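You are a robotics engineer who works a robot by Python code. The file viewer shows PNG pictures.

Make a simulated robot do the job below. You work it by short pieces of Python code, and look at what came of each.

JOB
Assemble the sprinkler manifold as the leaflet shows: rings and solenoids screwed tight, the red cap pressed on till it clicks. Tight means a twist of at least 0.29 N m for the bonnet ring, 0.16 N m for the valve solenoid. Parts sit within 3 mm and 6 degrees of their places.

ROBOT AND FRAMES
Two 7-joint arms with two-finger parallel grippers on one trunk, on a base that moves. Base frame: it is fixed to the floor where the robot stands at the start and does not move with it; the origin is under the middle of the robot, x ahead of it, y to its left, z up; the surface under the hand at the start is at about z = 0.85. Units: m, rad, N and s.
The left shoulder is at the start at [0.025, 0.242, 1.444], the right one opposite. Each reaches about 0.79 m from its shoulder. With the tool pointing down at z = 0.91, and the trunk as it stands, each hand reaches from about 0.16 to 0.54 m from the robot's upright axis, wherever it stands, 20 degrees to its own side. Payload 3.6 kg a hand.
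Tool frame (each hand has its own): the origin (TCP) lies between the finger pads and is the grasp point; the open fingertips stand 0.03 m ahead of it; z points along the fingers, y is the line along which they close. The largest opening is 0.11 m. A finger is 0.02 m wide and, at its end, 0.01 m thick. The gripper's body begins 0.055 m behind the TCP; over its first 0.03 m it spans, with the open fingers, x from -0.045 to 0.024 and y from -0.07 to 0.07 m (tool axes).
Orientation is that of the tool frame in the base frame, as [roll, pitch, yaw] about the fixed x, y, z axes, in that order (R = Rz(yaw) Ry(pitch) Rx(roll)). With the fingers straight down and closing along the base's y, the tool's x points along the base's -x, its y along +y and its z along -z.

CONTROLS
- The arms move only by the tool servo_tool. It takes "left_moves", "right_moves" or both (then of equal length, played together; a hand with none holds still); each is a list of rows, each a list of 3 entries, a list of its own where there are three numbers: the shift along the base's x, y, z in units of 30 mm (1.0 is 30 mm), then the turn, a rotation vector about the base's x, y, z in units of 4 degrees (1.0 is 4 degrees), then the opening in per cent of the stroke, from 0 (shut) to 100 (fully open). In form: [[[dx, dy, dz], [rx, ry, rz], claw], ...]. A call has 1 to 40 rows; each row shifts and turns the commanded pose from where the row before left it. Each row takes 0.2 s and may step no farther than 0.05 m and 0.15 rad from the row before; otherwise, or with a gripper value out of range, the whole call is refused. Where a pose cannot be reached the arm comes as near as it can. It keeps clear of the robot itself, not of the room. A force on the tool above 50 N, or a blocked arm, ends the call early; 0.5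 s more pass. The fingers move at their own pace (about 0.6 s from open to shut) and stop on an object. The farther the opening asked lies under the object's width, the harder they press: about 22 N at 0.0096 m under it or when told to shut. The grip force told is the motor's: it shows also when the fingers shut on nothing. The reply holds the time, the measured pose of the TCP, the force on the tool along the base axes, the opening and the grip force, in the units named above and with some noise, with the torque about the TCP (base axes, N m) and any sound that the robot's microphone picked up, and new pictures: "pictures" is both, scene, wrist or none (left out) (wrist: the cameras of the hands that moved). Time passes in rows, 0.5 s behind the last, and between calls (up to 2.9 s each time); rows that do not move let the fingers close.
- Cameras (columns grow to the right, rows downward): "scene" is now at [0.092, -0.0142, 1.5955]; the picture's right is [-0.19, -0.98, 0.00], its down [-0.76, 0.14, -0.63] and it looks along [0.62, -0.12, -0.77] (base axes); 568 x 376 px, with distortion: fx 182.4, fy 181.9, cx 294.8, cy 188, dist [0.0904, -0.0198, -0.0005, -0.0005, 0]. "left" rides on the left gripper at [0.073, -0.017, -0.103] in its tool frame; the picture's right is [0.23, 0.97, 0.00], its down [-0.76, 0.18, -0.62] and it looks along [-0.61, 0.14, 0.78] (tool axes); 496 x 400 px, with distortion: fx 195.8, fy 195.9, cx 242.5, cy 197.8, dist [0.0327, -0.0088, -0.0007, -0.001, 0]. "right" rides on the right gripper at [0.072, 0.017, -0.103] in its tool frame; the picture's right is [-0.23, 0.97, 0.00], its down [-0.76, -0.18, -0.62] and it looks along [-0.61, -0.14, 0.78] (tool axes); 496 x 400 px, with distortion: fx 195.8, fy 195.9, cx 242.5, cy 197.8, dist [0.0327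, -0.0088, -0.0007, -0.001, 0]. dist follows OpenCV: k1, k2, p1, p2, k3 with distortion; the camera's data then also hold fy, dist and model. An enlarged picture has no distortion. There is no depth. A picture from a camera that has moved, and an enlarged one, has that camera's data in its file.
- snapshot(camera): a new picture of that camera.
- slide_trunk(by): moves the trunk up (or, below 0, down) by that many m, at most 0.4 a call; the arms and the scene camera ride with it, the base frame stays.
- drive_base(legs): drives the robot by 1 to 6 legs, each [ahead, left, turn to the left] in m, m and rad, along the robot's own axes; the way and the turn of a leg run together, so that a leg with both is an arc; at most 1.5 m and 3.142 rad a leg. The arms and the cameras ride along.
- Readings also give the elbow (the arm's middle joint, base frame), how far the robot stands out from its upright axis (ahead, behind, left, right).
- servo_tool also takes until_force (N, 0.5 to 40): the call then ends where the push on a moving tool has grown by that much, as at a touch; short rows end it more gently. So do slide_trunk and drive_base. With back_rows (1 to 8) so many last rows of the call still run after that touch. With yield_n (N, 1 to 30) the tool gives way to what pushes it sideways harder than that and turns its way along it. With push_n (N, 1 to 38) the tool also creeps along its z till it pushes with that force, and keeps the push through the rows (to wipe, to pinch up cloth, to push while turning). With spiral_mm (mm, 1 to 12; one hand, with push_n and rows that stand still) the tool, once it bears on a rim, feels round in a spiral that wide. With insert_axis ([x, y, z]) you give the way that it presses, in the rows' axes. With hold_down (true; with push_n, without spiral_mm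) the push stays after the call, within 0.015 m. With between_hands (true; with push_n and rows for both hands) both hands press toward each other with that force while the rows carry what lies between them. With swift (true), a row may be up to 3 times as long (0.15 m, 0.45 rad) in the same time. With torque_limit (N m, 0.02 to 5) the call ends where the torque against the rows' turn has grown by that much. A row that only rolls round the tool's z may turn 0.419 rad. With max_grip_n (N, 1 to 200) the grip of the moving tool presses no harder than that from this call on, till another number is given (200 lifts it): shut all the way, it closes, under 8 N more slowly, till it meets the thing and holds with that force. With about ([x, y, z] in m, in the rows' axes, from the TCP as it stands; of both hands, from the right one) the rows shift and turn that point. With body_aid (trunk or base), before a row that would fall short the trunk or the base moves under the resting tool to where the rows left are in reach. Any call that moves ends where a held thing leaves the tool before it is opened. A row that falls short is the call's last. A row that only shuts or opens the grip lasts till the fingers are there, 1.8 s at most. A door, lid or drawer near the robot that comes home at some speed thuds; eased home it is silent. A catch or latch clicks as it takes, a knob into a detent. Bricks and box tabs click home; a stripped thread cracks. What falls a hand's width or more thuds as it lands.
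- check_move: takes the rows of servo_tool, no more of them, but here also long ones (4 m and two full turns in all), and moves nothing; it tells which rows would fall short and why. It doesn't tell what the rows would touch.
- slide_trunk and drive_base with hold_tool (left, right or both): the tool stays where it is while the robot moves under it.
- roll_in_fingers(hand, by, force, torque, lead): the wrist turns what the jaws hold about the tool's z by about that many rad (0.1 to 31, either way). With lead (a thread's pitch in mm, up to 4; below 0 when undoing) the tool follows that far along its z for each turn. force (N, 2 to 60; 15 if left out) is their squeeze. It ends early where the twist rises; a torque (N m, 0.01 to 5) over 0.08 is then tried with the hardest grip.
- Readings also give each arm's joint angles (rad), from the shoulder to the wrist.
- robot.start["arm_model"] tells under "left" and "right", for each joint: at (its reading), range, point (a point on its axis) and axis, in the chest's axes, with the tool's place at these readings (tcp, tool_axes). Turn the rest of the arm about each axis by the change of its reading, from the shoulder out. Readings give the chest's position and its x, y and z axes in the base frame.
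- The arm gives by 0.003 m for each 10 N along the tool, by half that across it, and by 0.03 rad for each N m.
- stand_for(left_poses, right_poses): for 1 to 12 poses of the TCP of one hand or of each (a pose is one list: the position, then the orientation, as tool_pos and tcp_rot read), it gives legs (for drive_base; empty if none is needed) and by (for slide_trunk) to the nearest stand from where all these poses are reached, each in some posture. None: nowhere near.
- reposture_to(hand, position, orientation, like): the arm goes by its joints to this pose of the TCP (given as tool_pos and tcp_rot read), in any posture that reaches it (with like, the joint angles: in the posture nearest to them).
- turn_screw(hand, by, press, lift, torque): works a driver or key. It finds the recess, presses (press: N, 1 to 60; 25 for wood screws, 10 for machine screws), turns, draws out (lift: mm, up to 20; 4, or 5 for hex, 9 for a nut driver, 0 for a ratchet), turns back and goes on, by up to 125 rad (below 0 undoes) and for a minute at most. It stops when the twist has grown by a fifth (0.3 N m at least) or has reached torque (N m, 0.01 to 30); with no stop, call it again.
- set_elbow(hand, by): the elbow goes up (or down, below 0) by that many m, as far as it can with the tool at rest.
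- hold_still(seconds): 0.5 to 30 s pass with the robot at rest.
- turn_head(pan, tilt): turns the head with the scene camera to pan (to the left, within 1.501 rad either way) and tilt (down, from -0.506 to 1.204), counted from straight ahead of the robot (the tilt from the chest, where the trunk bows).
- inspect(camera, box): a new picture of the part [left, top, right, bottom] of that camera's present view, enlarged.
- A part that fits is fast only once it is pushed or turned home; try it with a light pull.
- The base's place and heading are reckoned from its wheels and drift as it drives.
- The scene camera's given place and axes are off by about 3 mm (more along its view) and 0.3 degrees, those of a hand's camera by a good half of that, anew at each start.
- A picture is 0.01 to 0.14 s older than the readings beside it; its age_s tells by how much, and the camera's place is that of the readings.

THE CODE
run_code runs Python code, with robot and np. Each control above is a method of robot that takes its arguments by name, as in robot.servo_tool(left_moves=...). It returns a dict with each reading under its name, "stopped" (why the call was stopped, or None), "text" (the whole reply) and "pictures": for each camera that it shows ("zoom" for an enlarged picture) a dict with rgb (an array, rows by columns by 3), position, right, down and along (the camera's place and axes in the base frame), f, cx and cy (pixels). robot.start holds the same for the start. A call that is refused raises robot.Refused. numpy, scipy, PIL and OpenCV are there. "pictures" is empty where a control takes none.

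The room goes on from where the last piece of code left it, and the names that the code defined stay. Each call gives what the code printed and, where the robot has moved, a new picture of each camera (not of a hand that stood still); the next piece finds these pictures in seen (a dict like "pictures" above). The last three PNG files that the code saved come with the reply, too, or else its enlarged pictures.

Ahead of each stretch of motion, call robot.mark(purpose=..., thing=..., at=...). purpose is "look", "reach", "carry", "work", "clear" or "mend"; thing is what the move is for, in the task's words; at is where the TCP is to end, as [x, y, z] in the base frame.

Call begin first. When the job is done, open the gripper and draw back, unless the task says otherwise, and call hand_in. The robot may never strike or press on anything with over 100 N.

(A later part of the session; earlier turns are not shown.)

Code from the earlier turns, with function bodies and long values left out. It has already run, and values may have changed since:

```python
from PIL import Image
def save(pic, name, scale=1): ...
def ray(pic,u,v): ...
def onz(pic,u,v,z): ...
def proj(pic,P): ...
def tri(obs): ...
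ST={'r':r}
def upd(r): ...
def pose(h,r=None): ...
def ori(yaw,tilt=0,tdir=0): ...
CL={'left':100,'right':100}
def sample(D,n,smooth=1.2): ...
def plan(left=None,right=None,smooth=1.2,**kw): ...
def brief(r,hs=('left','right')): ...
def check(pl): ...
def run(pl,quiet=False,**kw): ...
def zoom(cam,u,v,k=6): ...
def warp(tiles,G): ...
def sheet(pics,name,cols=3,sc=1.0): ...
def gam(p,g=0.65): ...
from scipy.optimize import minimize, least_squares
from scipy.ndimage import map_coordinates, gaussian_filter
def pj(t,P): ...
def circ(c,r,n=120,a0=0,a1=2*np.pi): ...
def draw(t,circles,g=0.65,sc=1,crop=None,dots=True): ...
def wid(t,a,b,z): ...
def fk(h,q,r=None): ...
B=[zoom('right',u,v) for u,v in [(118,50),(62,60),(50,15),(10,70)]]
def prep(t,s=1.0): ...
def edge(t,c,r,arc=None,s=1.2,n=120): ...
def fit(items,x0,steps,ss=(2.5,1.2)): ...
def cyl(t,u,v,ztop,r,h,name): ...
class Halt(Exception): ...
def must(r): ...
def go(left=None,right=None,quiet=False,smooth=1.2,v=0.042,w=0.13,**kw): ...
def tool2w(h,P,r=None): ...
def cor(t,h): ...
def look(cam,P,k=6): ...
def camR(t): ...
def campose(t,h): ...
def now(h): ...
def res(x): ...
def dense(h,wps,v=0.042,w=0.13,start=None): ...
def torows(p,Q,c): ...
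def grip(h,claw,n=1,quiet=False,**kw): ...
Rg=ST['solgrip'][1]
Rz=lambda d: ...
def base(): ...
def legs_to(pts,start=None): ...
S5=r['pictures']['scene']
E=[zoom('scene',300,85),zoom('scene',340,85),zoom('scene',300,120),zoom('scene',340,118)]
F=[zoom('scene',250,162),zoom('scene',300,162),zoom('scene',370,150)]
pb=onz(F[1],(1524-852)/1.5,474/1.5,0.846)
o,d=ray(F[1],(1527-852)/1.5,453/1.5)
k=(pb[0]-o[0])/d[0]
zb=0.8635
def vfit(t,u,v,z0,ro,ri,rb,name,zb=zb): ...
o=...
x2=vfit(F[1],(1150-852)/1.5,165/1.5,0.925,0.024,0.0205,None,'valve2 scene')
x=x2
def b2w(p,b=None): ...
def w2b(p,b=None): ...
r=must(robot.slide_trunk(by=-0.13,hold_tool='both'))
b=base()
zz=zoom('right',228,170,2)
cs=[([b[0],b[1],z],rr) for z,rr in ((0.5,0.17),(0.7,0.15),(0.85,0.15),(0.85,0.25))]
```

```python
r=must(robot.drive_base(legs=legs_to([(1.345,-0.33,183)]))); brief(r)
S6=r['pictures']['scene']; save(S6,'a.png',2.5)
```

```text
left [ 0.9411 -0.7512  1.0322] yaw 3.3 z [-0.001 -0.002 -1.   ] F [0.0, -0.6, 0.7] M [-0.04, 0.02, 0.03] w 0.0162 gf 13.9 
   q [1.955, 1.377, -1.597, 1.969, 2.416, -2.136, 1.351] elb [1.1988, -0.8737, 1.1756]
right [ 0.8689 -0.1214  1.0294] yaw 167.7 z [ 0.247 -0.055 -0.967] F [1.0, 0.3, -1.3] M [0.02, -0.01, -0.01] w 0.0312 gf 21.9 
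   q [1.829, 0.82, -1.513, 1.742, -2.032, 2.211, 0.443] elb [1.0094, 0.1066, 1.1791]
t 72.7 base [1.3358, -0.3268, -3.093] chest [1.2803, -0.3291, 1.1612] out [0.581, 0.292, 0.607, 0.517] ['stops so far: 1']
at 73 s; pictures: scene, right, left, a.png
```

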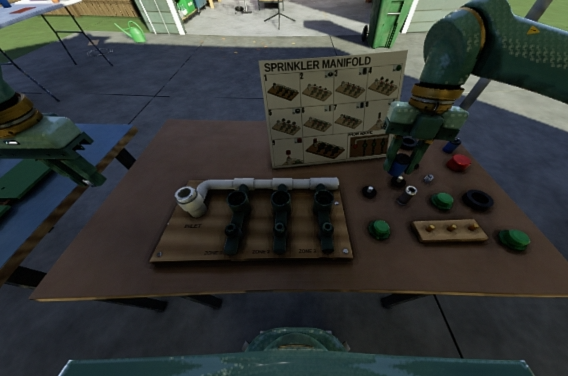

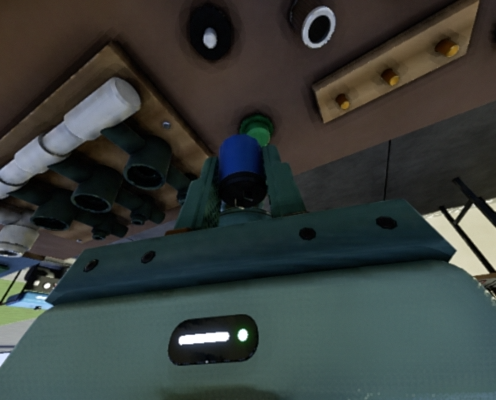

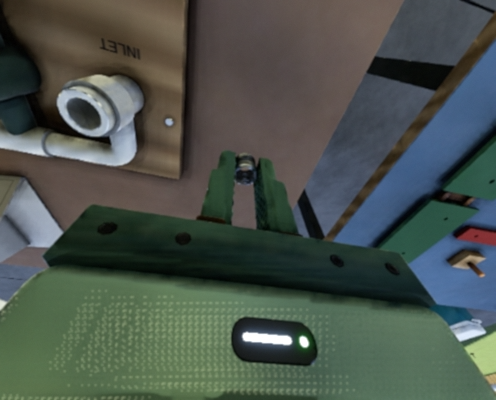

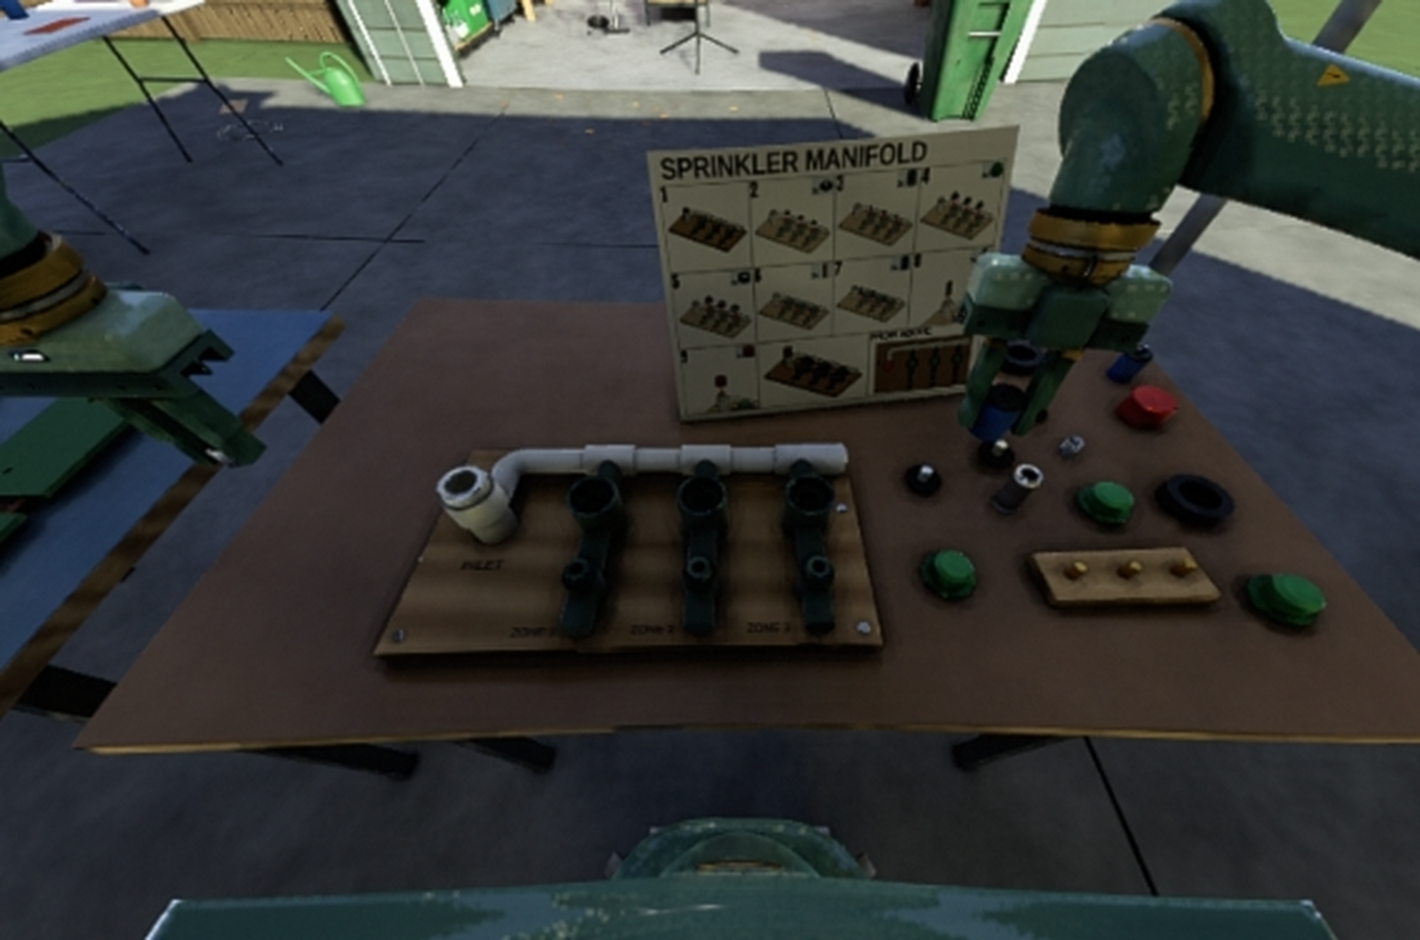

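```python
def zm(cam,u,v,k=6):
    z=zoom(cam,u,v,k); z['r']=ST['r']; return cor(z,cam)
G1=[zm('scene',u,v) for u,v in [(200,205),(258,213),(312,213),(395,205),(450,220),(500,222)]]
sheet([gam(t,0.55) for t in G1],'a.png')
G2=[zm('right',u,v) for u,v in [(145,170),(85,200),(212,35),(315,30),(365,90),(258,135)]]
sheet([gam(t,0.5) for t in G2],'b.png')
G3=[zm('left',95,108,5),zm('left',150,130),zm('left',246,170)]
sheet([gam(t,0.6) for t in G3],'c.png')
```

```text
at 73 s; pictures: a.png, b.png, c.png
```

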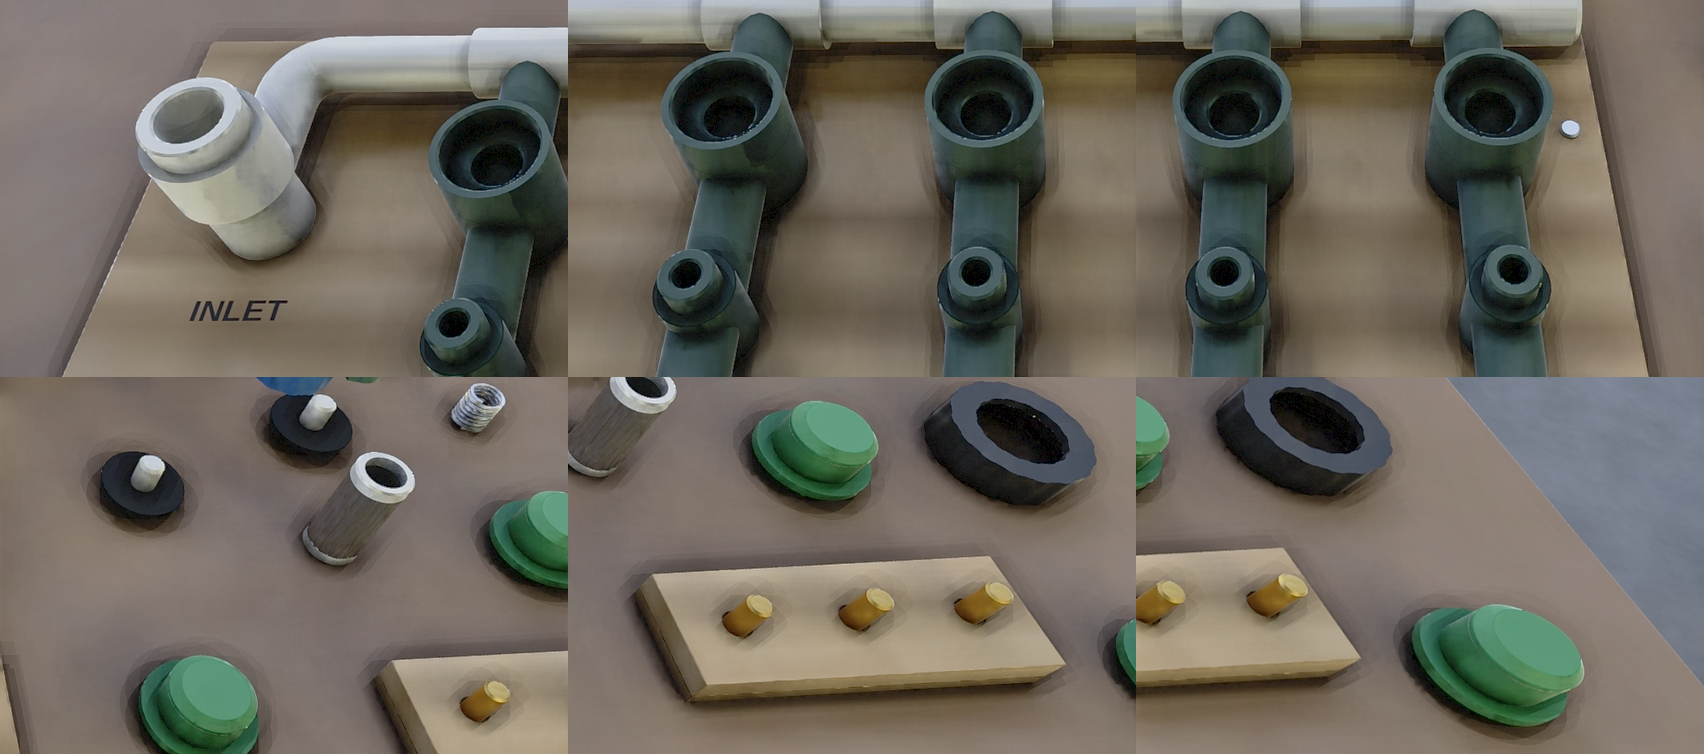

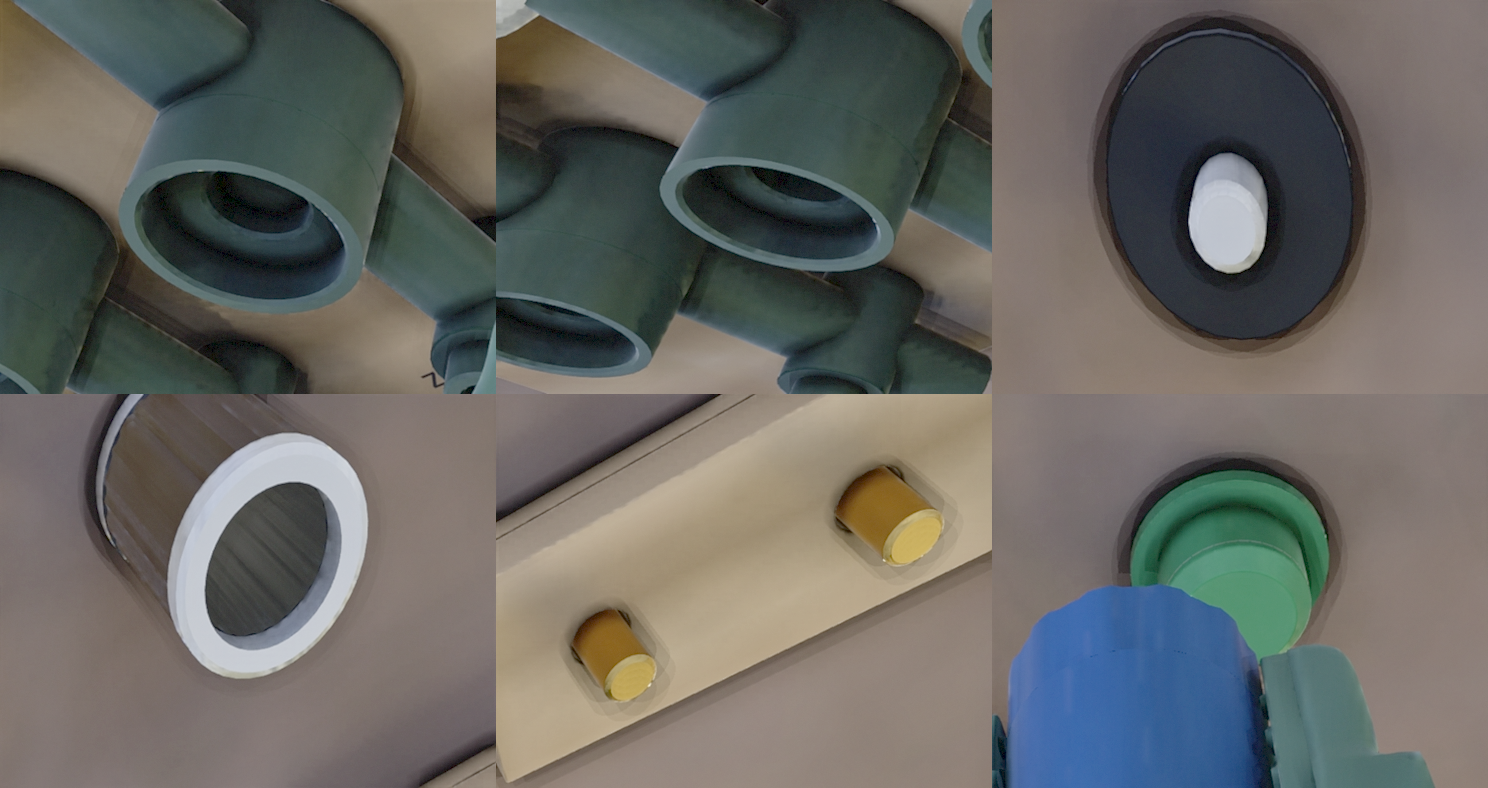

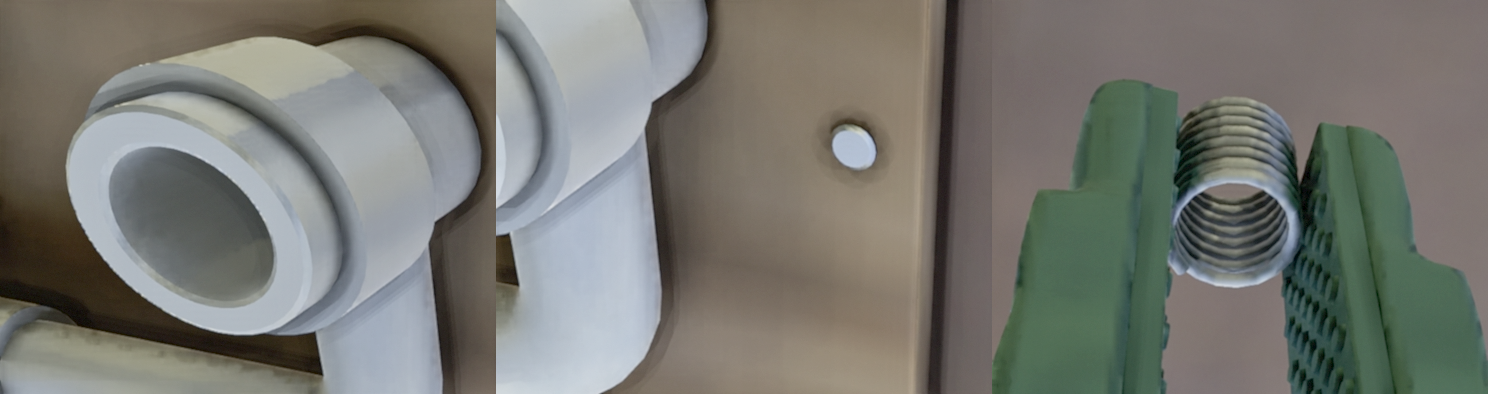

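```python
def arcs(t,c,arc):
    az=np.arctan2(*(t['position'][:2]-np.array(c[:2]))[::-1])
    if arc is None: return 0,2*np.pi
    if arc=='near': arc=(-75,75)
    if arc=='far': arc=(105,255)
    return az+np.radians(arc[0]),az+np.radians(arc[1])
def epts(t,c,r,arc,win,s=1.0,n=72,pol=0):
    a0,a1=arcs(t,c,arc); uv=pj(t,circ(c,r,n,a0,a1)); uo=pj(t,circ(c,r*1.02,n,a0,a1))
    tg=np.gradient(uv,axis=0); nr=np.stack([tg[:,1],-tg[:,0]],1); nr/=np.linalg.norm(nr,axis=1)[:,None]+1e-9
    nr*=np.sign(np.sum(nr*(uo-uv),1))[:,None]
    k=np.arange(-win,win+0.01,0.25); Q=uv[:,None]+k[None,:,None]*nr[:,None]; g2=0; gs=0
    for gx,gy in prep(t,s):
        g=map_coordinates(gx,[Q[...,1],Q[...,0]],order=1)*nr[:,:1]+map_coordinates(gy,[Q[...,1],Q[...,0]],order=1)*nr[:,1:]
        g2=g2+g**2; gs=gs+g
    m=np.sqrt(g2)*(1 if pol==0 else (np.sign(gs)==pol))*np.exp(-0.5*(k/(win*1.2))**2)
    j=m.argmax(1); ok=(j>0)&(j<len(k)-1)&(m.max(1)>0.004)
    return Q[np.arange(n),j][ok]
def back(t,uv,z):
    d=((uv[:,:1]-t['cx'])/t['f'])*t['right']+((uv[:,1:]-t['cy'])/t.get('fy',t['f']))*t['down']+t['along']
    return t['position']+d*((z-t['position'][2])/d[:,2:])
def cres(t,uv,c,r):
    P=back(t,uv,c[2]); d=P-np.array(c); d[:,2]=0; n=np.linalg.norm(d,axis=1,keepdims=True); Q=np.array(c)+d/n*r
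    tg=pj(t,Q+np.stack([-d[:,1],d[:,0],0*d[:,0]],1)/n*1e-4)-pj(t,Q); tg/=np.linalg.norm(tg,axis=1,keepdims=True)
    e=uv-pj(t,Q); return e[:,0]*tg[:,1]-e[:,1]*tg[:,0]
def efit(items,x0,wins=(7,4,2.5),prior=None):
    x=np.array(x0,float)
    for w in wins:
        its=items(x); E=[epts(i[0],i[1],i[2],i[3],w,pol=(i[4] if len(i)>4 else 0)) for i in its]
        def f(y):
            o=[cres(i[0],e,i[1],i[2]) for i,e in zip(items(y),E) if len(e)]
            if prior is not None: o.append((y-np.array(x0))/np.array(prior))
            return np.concatenate(o)
        s=least_squares(f,x,loss='cauchy',f_scale=0.8,x_scale=1e-3); x=s.x
    return x,float(np.median(np.abs(s.fun))),[len(e) for e in E]
def two(name,a,b,radii,arc=None):
    P,e=tri([a,b]); out=[]
    for t,u,v in (a,b):
        c=onz(t,u,v,P[2])
        x,m,n=efit(lambda x:[(t,[x[0],x[1],P[2]],rr,arc) for rr in x[2:]],[c[0],c[1],*radii]); out.append(x)
        OV.append(draw(t,[([x[0],x[1],P[2]],rr) for rr in x[2:]],0.5,crop=([x[0],x[1],P[2]],170)))
    P2,e=tri([(t,*pj(t,[x[0],x[1],P[2]])[0]) for (t,_,_),x in zip((a,b),out)])
    print(name,P2,np.round(e,4),out[0][2:],out[1][2:]); return P2,[(t,pj(t,[x[0],x[1],P[2]])[0]) for (t,_,_),x in zip((a,b),out)]
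OV=[];M={}
M['v3']=two('v3',(G1[2],357,98),(G2[0],241,235),[0.0245,0.0207])
M['v2']=two('v2',(G1[2],96,99),(G2[1],281,213),[0.0245,0.0207])
M['h']=two('h',(G1[0],188,116),(G3[0],190,223),[0.0205,0.014])
M['f']=two('f',(G1[3],383,98),(G2[3],267,165),[0.0125,0.008])
M['d3']=two('d3',(G1[3],143,108),(G2[2],238,185),[0.020])
M['d3s']=two('d3s',(G1[3],151,89),(G2[2],235,230),[0.006])
M['p1']=two('p1',(G1[4],191,229),(G2[4],134,284),[0.0045])
M['p2']=two('p2',(G1[4],312,223),(G2[4],419,143),[0.0045])
sheet(OV,'a.png',cols=4)
```

```text
v3 [ 0.9035 -0.2717  0.9275] [0. 0.] [0.0253 0.0214] [0.0249 0.0217]
v2 [ 0.9094 -0.3817  0.9267] [0.0007 0.0007] [0.0253 0.0218] [0.0249 0.0217]
h [ 0.9222 -0.6083  0.9485] [0.0014 0.0014] [0.0202 0.0134] [0.0199 0.0134]
f [ 0.8543 -0.0382  0.9113] [0.002 0.002] [0.0121 0.0088] [0.0132 0.0077]
d3 [ 0.8276 -0.1256  0.8639] [0.0009 0.0009] [0.0203] [0.02]
d3s [ 0.8289 -0.1261  0.8799] [0.0007 0.0007] [0.0061] [0.0059]
p1 [ 0.9502 -0.0131  0.8877] [0.0016 0.0016] [0.0049] [0.0049]
p2 [0.9453 0.0367 0.8879] [0.0019 0.0019] [0.005] [0.0048]
at 73 s; pictures: a.png
```

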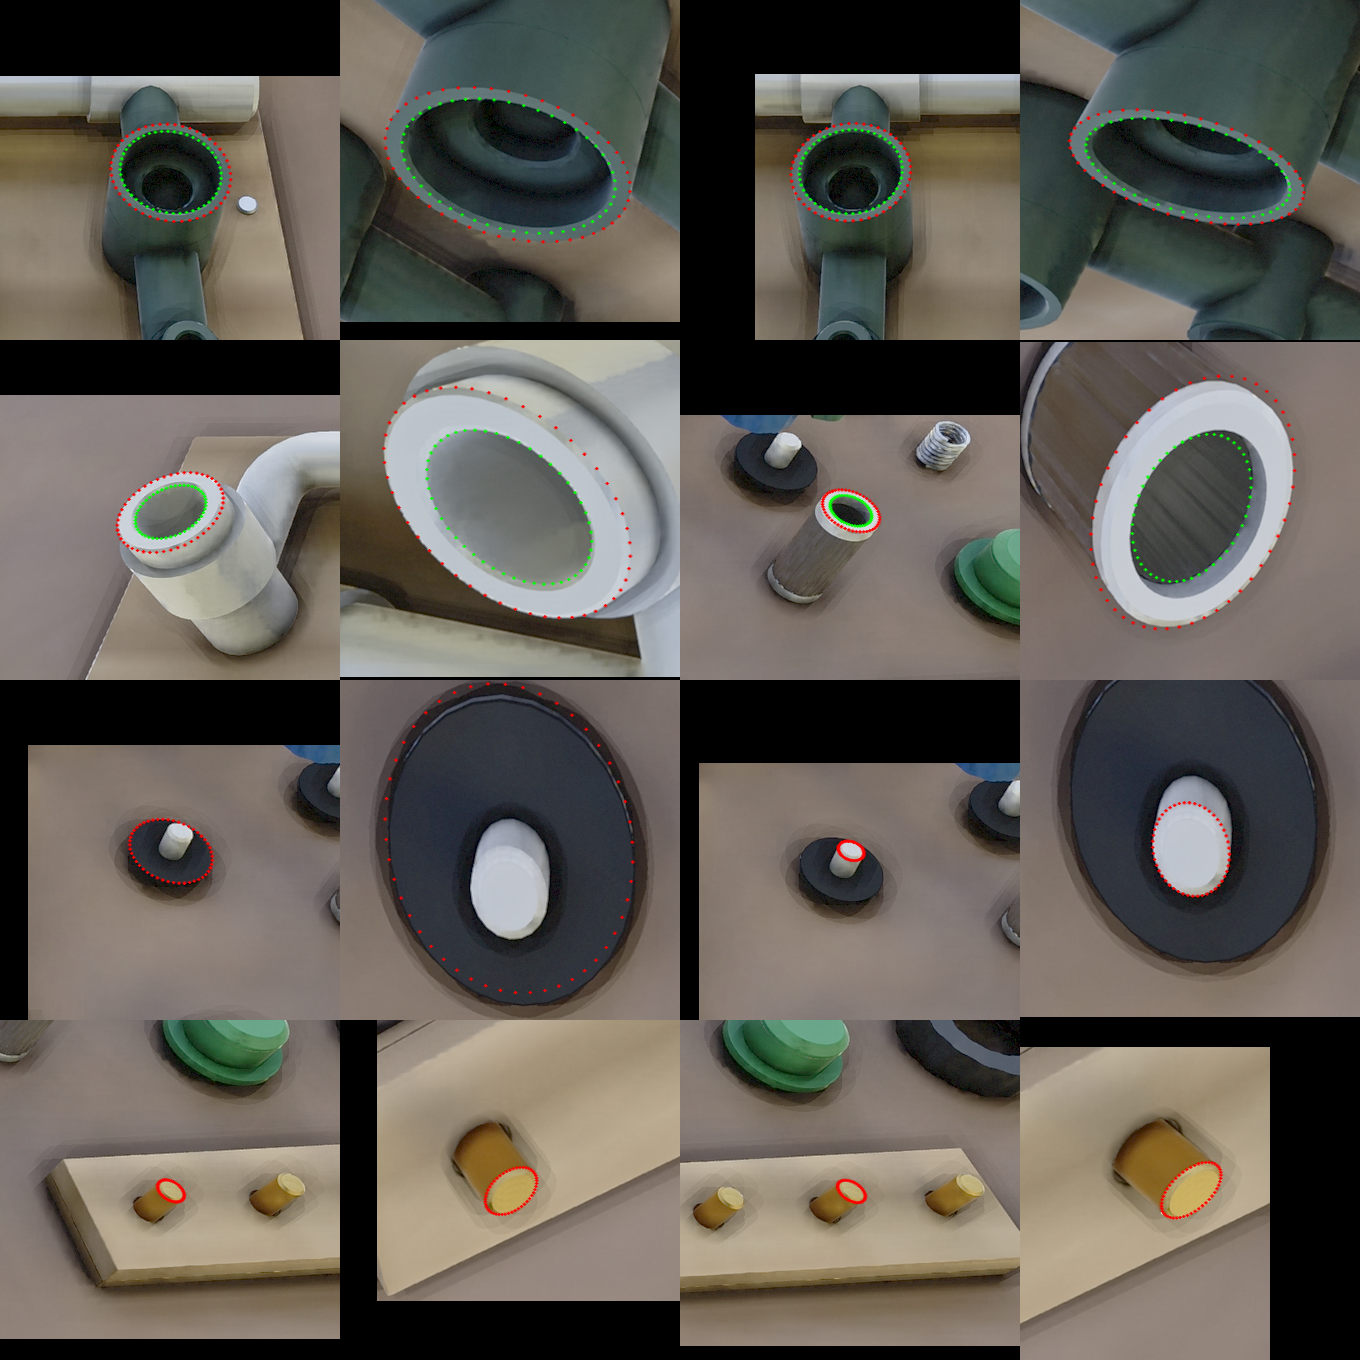

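```python
robot.mark(purpose='carry', thing='valve solenoid', at=[0.757,-0.135,0.887])
yaw0=-90
Rd=Rz(-30-yaw0)*Rg
r=go(right=[([0.84,-0.125,1.0],Rz(250-yaw0)*Rg),([0.765,-0.135,0.93],Rd),([0.757,-0.135,0.903],Rd,None,0.015)])
print(now('right')[0])
r=go(right=[([0.757,-0.135,0.881],Rd,None,0.004)],until_force=3,smooth=0.3)
print(now('right')[0])
D=[look('right',[0.752,-0.132,0.865],4),look('scene',[0.752,-0.132,0.865])]
sheet([gam(t) for t in D],'a.png',cols=2,sc=1.5)
```

```text
right [ 0.7553 -0.1347  0.902 ] yaw -30.2 z [-0.214  0.123 -0.969] F [1.1, 0.2, -0.3] M [0.02, -0.02, 0.02] w 0.0312 gf 22.6 
   q [1.864, 0.607, -1.976, 1.588, -2.157, 1.459, -1.957] elb [0.97, 0.0557, 1.1791]
t 78.0 base [1.336, -0.3268, -3.093] chest [1.2805, -0.3289, 1.1612] out [0.615, 0.292, 0.607, 0.473] ["right joints allow a turn about the tool's z of: [5.411, -1.047]", 'stops so far: 1']
[ 0.7558 -0.135   0.9034]
STOPPED stopped in row 6 (right hand): the force on the tool changed by as much as was asked; the commanded pose now lies on the row's line, as far along as the tool got
right [ 0.7582 -0.1345  0.8852] yaw -29.7 z [-0.217  0.13  -0.967] F [-0.3, -0.3, -0.8] M [-0.01, -0.01, 0.0] w 0.0312 gf 21.7 
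   q [1.834, 0.597, -1.986, 1.58, -2.178, 1.435, -1.939] elb [0.9673, 0.0512, 1.1705]
t 79.8 base [1.336, -0.3268, -3.093] chest [1.2806, -0.3291, 1.1612] out [0.613, 0.292, 0.607, 0.471] ["right joints allow a turn about the tool's z of: [5.411, -1.222]", 'stops so far: 1', "stopped in row 6 (right hand): the force on the tool changed by as much as was asked; the commanded pose now lies on the row's line, as far along as the tool got"]
[ 0.7563 -0.1343  0.8874]
at 80 s; pictures: scene, right, a.png
```

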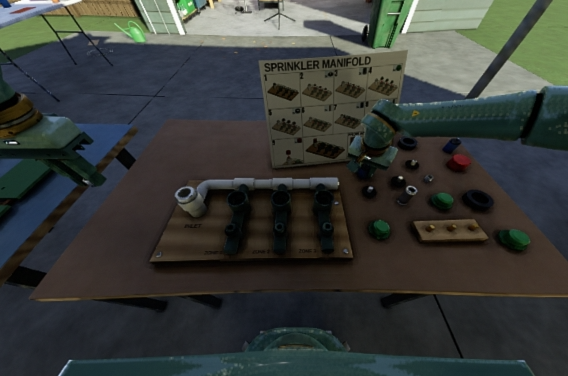

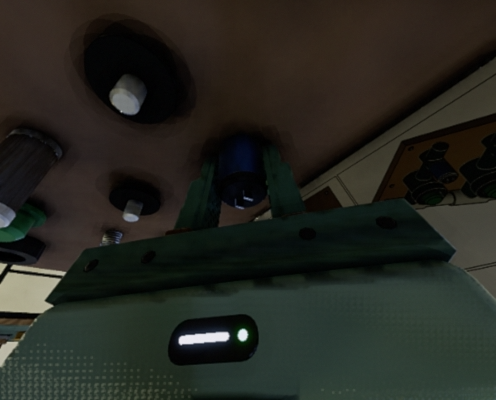

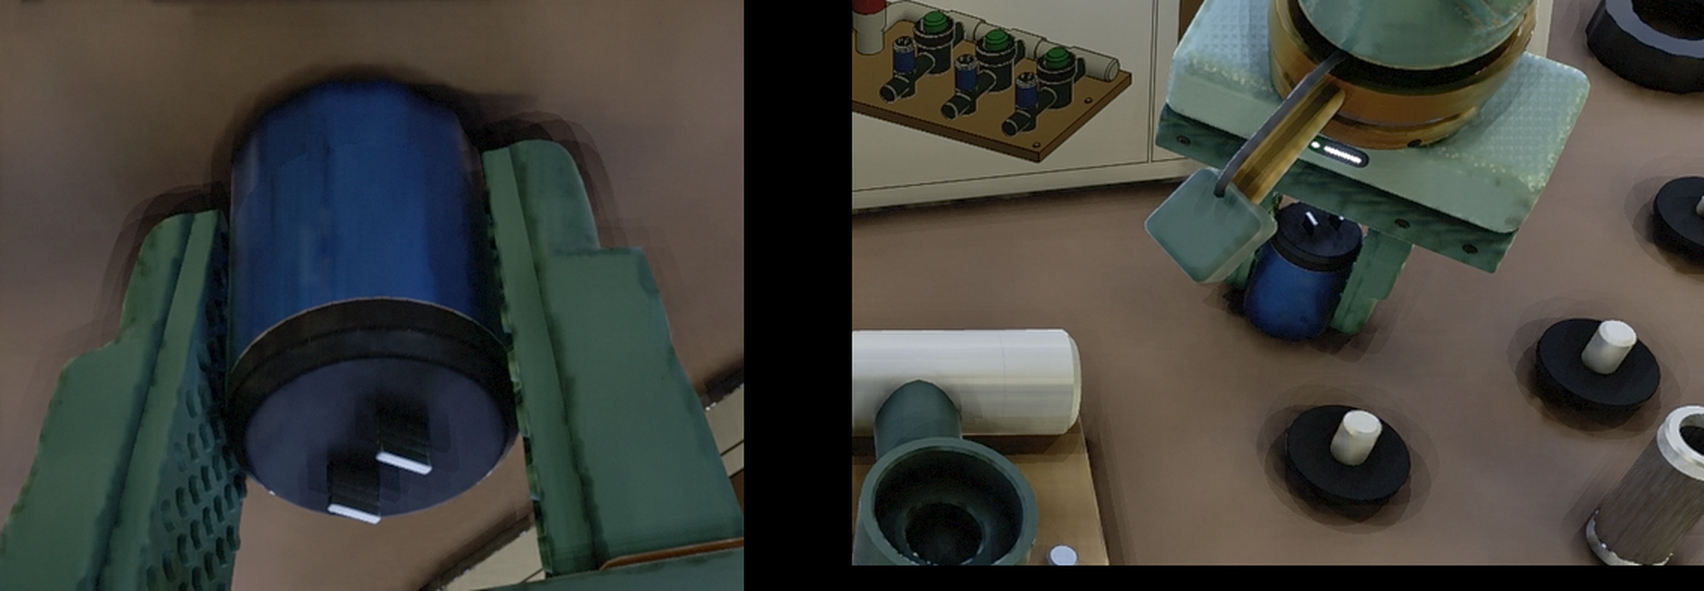

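```python
H=[zm('right',135,80,4),zm('right',134,205),zm('right',112,238)]
OV=[]
sheet([gam(t,0.5) for t in H],'b.png',sc=1.2)
for t in (H[0],G2[2],G1[3]):
    for z in (0.876,0.880):
        P=M['d3s'][0]; 
        if t is H[0]: c=onz(t,*pj(t,[0.8285,-0.126,0.878])[0],z)
        else: c=onz(t,*pj(t,P)[0],z)
        x,m,n=efit(lambda x:[(t,[x[0],x[1],z],x[2],'far',-1)],[c[0],c[1],0.006],wins=(14,7,3),prior=[1,1,0.00002]); print(t['cam'],z,x,m,n)
    OV.append(draw(t,[([x[0],x[1],z],x[2]),([x[0],x[1],z-0.016],0.02)],0.5))
sheet(OV,'a.png')
```

```text
right 0.876 [ 0.8294 -0.1247  0.006 ] 0.5653289555069391 [36]
right 0.88 [ 0.8293 -0.1282  0.006 ] 0.7413048308435469 [39]
right 0.876 [ 0.8294 -0.1274  0.006 ] 0.22506554212961877 [72]
right 0.88 [ 0.8285 -0.1266  0.006 ] 0.24258779061198282 [72]
scene 0.876 [ 0.8261 -0.1236  0.006 ] 0.23513701397886802 [72]
scene 0.88 [ 0.8294 -0.1256  0.006 ] 0.2324827229426673 [72]
at 80 s; pictures: b.png, a.png
```

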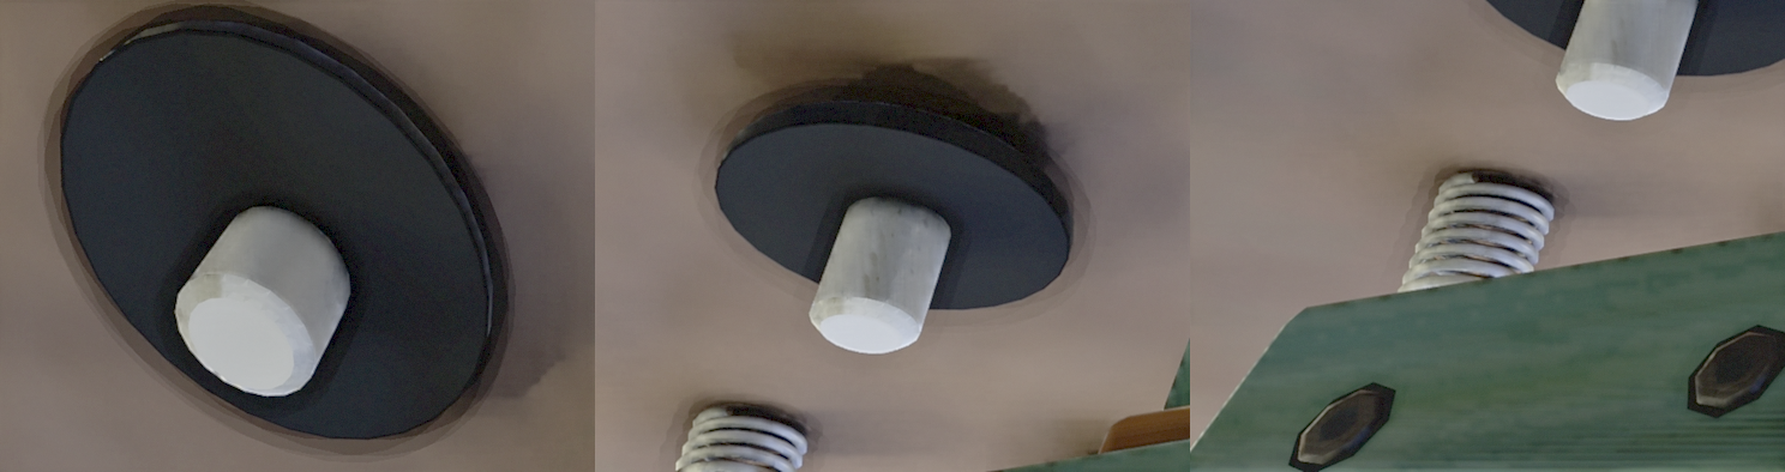

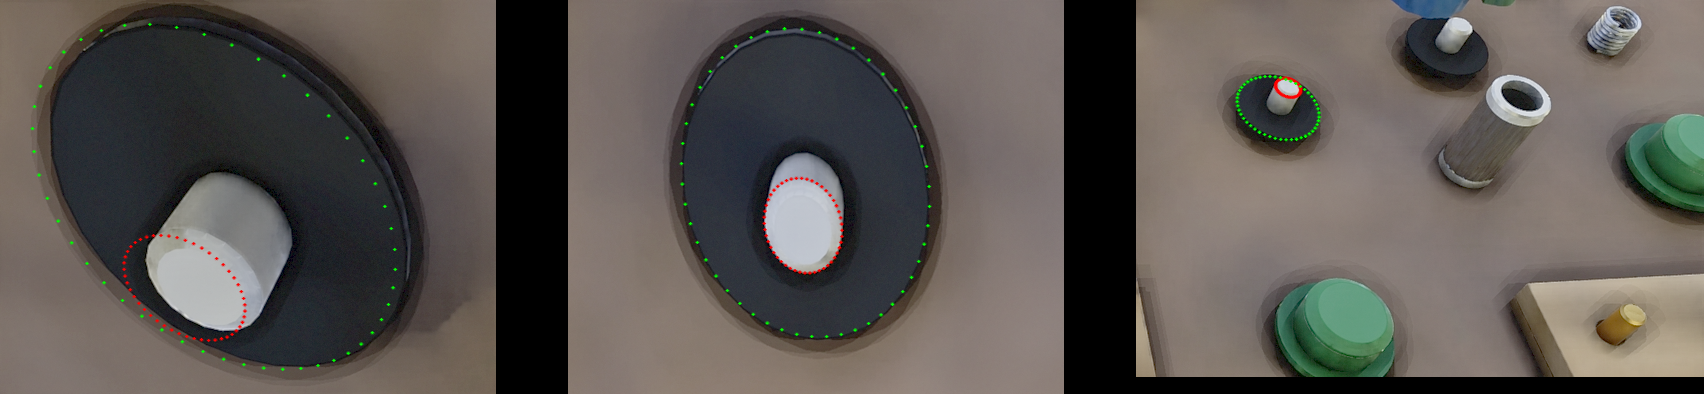

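```python
robot.mark(purpose='clear', thing='valve solenoid', at=[0.765,-0.137,0.93])
grip('right',45,quiet=True)
Y=-30; Rv=ori(Y)
d3=np.array([0.829,-0.126,0.879])
robot.mark(purpose='reach', thing='diaphragm', at=[d3[0],d3[1],0.898])
r=go(right=[([0.765,-0.139,0.937],None,45,0.02),([0.815,-0.128,0.94],Rv,36,0.03),([d3[0],d3[1],0.922],Rv,36,0.015)])
def stem(t,P,zs=(0.879,)):
    z=P[2]
    x,m,n=efit(lambda x:[(t,[x[0],x[1],z-0.0005],0.006,(70,290),-1),(t,[x[0],x[1],z-0.0165],0.0198,'far',1)],P[:2],wins=(16,8,4,2.5))
    return np.array([x[0],x[1],z]),m,n
t=look('right',d3-[0,0,0.012],4)
P,m,n=stem(t,d3); print(P,m,n,now('right')[0])
x,m,n=efit(lambda x:[(t,[x[0],x[1],x[2]-0.0005],0.006,(70,290),-1),(t,[x[0],x[1],x[3]],0.02,'far',1)],[*P,P[2]-0.0165],wins=(8,4,2.5)); print(x,m,n)
sheet([draw(t,[(P,0.006),(P-[0,0,0.0165],0.02)],0.5)],'a.png',cols=1,sc=1.5)
```

```text
right [ 0.8289 -0.1268  0.922 ] yaw -30.0 z [-0.003 -0.005 -1.   ] F [0.4, -0.1, 0.1] M [0.01, -0.01, 0.0] w 0.0402 gf 0.0 
   q [1.902, 0.77, -1.934, 1.78, -1.958, 1.545, -2.046] elb [1.0004, 0.1002, 1.1827]
t 82.3 base [1.336, -0.3268, -3.093] chest [1.2804, -0.3292, 1.1612] out [0.559, 0.292, 0.607, 0.513] ["right joints allow a turn about the tool's z of: [5.585, -0.873]", 'stops so far: 1']
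[ 0.8298 -0.1297  0.879 ] 0.3512955032904983 [31, 69] [ 0.8291 -0.1269  0.92  ]
[ 0.8302 -0.1301  0.8779  0.863 ] 0.21035455901011796 [72, 70]
at 82 s; pictures: scene, right, a.png
```

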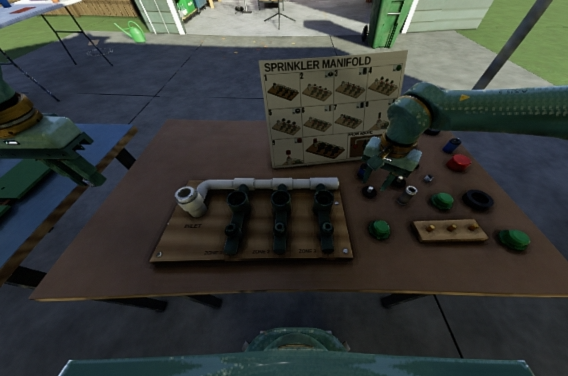

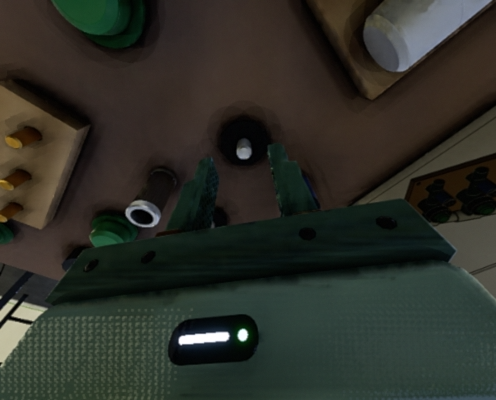

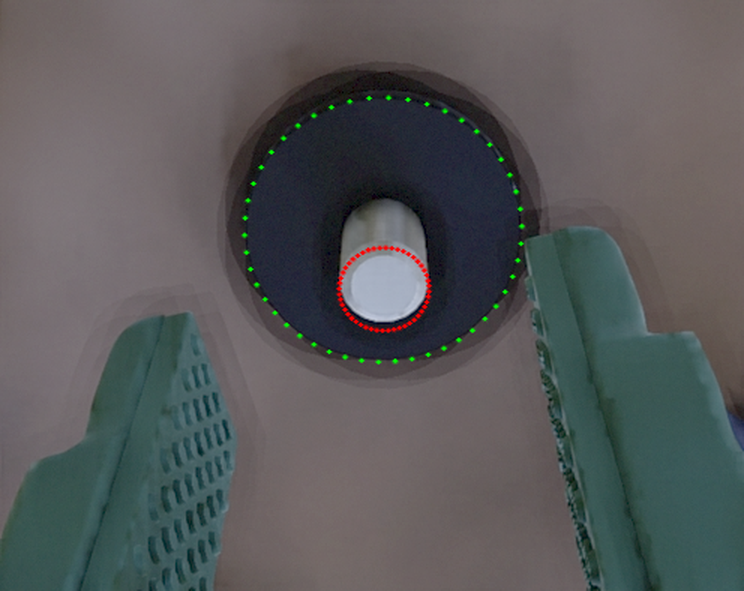

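```python
def take(h,P,R=None,force=15,v=0.01,via=None):
    p0,R0=now(h); P=np.array(P,float)
    mid=[P[0],P[1],p0[2]-min(0.008,0.35*(p0[2]-P[2]))]
    pl=plan(**{h:[(mid,R,None,v),(P,R,None,v)]})
    rows=pl[h+'_moves']+[[[0,0,0],[0,0,0],CL[h]],[[0,0,0],[0,0,0],0]]
    r=must(robot.servo_tool(**{h+'_moves':rows},max_grip_n=force)); CL[h]=0; brief(r,[h]); print('now',now(h)[0]); return r
r=take('right',[0.830,-0.1295,0.898],Rv)
def held(h,t):
    p,R=campose(t,h); return p,R
t=look('right',tool2w('right',[0,0,0.03]),4)
p,R=campose(t,'right'); P0=p+R.apply([0,0,0.0195])
P,m,n=stem(t,P0); 
x,m,n=efit(lambda x:[(t,[x[0],x[1],x[2]],0.0198,(-50,50),1),(t,[x[0],x[1],x[2]],0.0198,(150,210),1)],[P[0],P[1],0.8625],wins=(10,5,2.5),prior=[1,1,0.0005]); print(x,m,n,'in tool',R.inv().apply(x-p))
print(P,R.inv().apply(P-p))
sheet([draw(t,[(P,0.006),(x,0.0198)],0.5)],'a.png',cols=1,sc=1.5)
```

```text
right [ 0.8292 -0.1289  0.9016] yaw -30.2 z [ 0.     0.003 -1.   ] F [-1.2, 0.0, 2.0] M [0.0, 0.05, 0.01] w 0.0108 gf 14.1 
   q [1.859, 0.752, -1.944, 1.768, -1.986, 1.51, -2.011] elb [0.9939, 0.0956, 1.1773]
t 84.8 base [1.336, -0.3268, -3.093] chest [1.2805, -0.3291, 1.1612] out [0.558, 0.292, 0.607, 0.509] ["right joints allow a turn about the tool's z of: [5.411, -1.047]", 'stops so far: 1']
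now [ 0.8295 -0.1289  0.8999]
[ 0.832  -0.129   0.8636] 0.8605370721467351 [60, 41] in tool [ 0.0024 -0.001   0.0363]
[ 0.8303 -0.1298  0.8804] [0.0012 0.0005 0.0195]
at 85 s; pictures: scene, right, a.png
```

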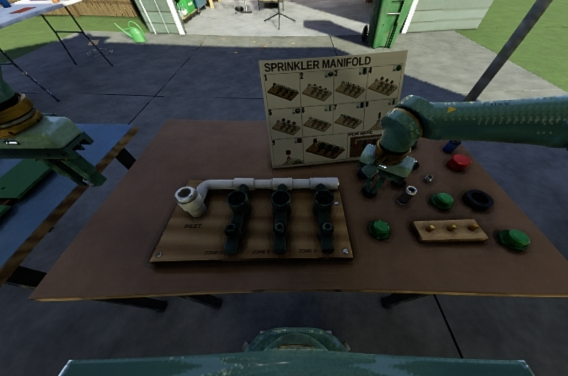

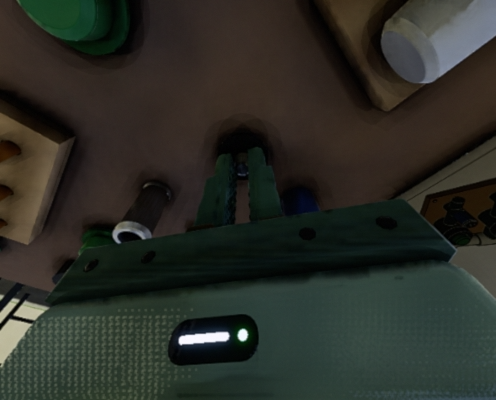

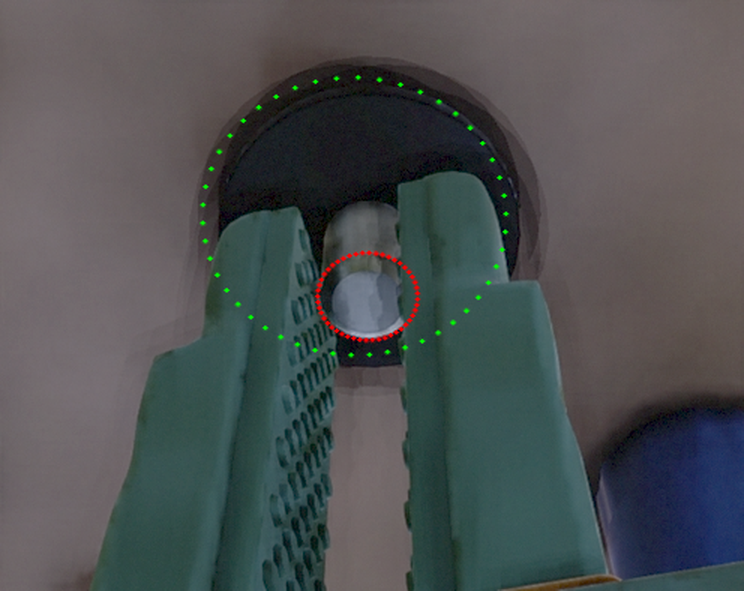

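```python
V={3:np.array([0.9035,-0.2717,0.927]),2:np.array([0.9094,-0.3817,0.927]),1:np.array([0.9153,-0.4916,0.927])}
def carry(h,P,zh,zc,R=None,up=0.03,v=0.042,mid=None,**kw):
    p,R0=now(h); P=np.array(P,float); d=P[:2]-p[:2]; L=np.linalg.norm(d); e=d/L
    wps=[([p[0],p[1],min(p[2]+up,zc)],R0,None,0.02),([*(p[:2]+e*min(0.03,L*0.2)),zc],R0,None,0.035)]
    if mid: wps+=mid
    wps+=[([*(P[:2]-e*min(0.025,L*0.2)),zc],R,None,v),([P[0],P[1],zh+0.4*(zc-zh)],R,None,0.018),([P[0],P[1],zh],R,None,0.012)]
    return go(**{h:wps},**kw)
robot.mark(purpose='carry', thing='diaphragm', at=[V[1][0],V[1][1],0.953])
r=carry('right',V[1],0.985,1.005,Rv)
t=look('right',V[1]+[0,0,0.01],3.5); ts=look('scene',V[1]+[0,0,0.01])
p,R=campose(t,'right'); c=p+R.apply([0,0,0.0365]); print(p,c)
sheet([draw(x,[(V[1],0.025),(c,0.02)],0.45) for x in (t,ts)],'a.png',cols=2,sc=1.6)
```

```text
right [ 0.9143 -0.4905  0.9844] yaw -29.8 z [ 0.005  0.    -1.   ] F [0.0, -0.4, -0.3] M [0.03, -0.02, -0.01] w 0.0108 gf 14.2 
   q [1.936, -0.251, -1.744, 1.23, -1.838, 1.714, -1.651] elb [0.9647, -0.2042, 1.2085]
t 88.4 base [1.336, -0.3268, -3.093] chest [1.2805, -0.3294, 1.1612] out [0.495, 0.292, 0.608, 0.306] ["right joints allow a turn about the tool's z of: [5.061, -1.396]", 'stops so far: 1']
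[ 0.913 -0.492  0.985] [ 0.9131 -0.492   0.9485]
at 88 s; pictures: scene, right, a.png
```

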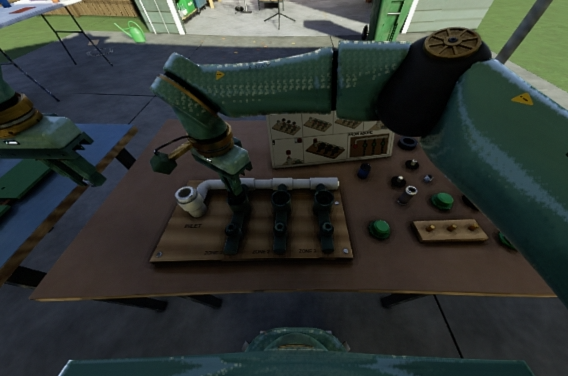

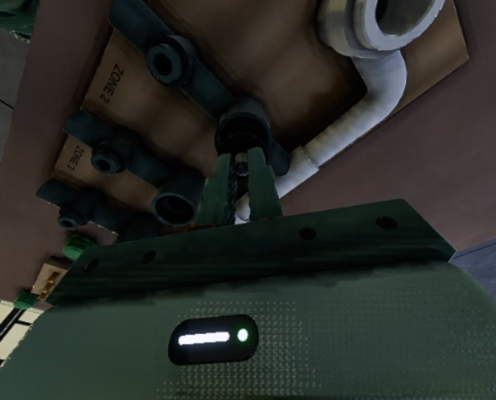

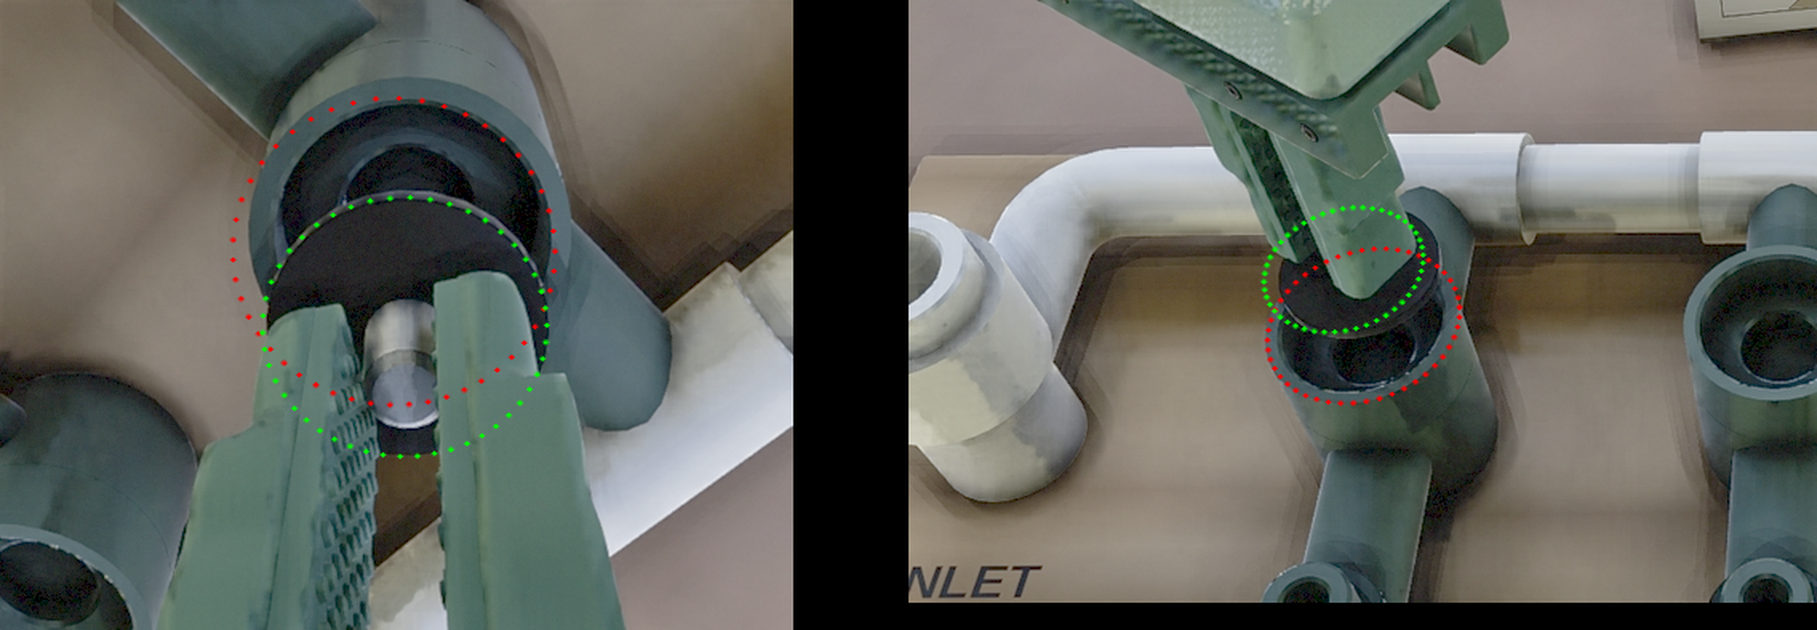

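```python
def search(t,circles,P,rng=0.006,step=0.0005,s=1.5):
    """coarse xy search; circles: (dz,r,arc)"""
    best=(-1,None)
    for dx in np.arange(-rng,rng+1e-9,step):
        for dy in np.arange(-rng,rng+1e-9,step):
            c=np.array(P)+[dx,dy,0]; sc=sum(edge(t,c+[0,0,k[0]],k[1],k[2],s,40) for k in circles)
            if sc>best[0]: best=(sc,c)
    return best[1]
def locate(t,circles,P,rng=0.006,freez=None):
    c=search(t,circles,P,rng) if rng else np.array(P,float)
    if freez:
        x,m,n=efit(lambda x:[(t,[x[0],x[1],x[2]+k[0]],k[1],k[2],*k[3:]) for k in circles],c,wins=(4,2.5,2),prior=[1,1,freez]); c=x
    else:
        x,m,n=efit(lambda x:[(t,[x[0],x[1],c[2]+k[0]],k[1],k[2],*k[3:]) for k in circles],c[:2],wins=(4,2.5,2)); c=np.array([x[0],x[1],c[2]])
    return c,round(m,2),n
RIM=[(0,0.025,(-95,95)),(0,0.0215,(-80,80))]
DISC=[(0,0.020,(-70,70)),(0,0.020,(165,195))]
a=locate(t,RIM,V[1]); a2=locate(t,RIM,a[0],0,0.003); b=locate(t,DISC,c,0.002); print('hand',a,a2,b,(a[0]-b[0])[:2]*1000)
sa=locate(ts,RIM,V[1]); sb=locate(ts,[(0,0.02,(-100,100))],c+[0,0.004,0],0.003); print('scene',sa,sb,(sa[0]-sb[0])[:2]*1000)
sheet([draw(t,[(a[0],0.025),(b[0],0.02)],0.45),draw(ts,[(sa[0],0.025),(sb[0],0.02)],0.45)],'a.png',cols=2,sc=1.6)
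```

```text
hand (array([ 0.9155, -0.4955,  0.927 ]), 0.51, [71, 67]) (array([ 0.9155, -0.4954,  0.927 ]), 0.5, [71, 62]) (array([ 0.9131, -0.4922,  0.9485]), 0.38, [72, 68]) [ 2.3973 -3.3117]
scene (array([ 0.9153, -0.4922,  0.927 ]), 0.26, [68, 70]) (array([ 0.915 , -0.4871,  0.9485]), 0.3, [70]) [ 0.3171 -5.1267]
at 88 s; pictures: a.png
```

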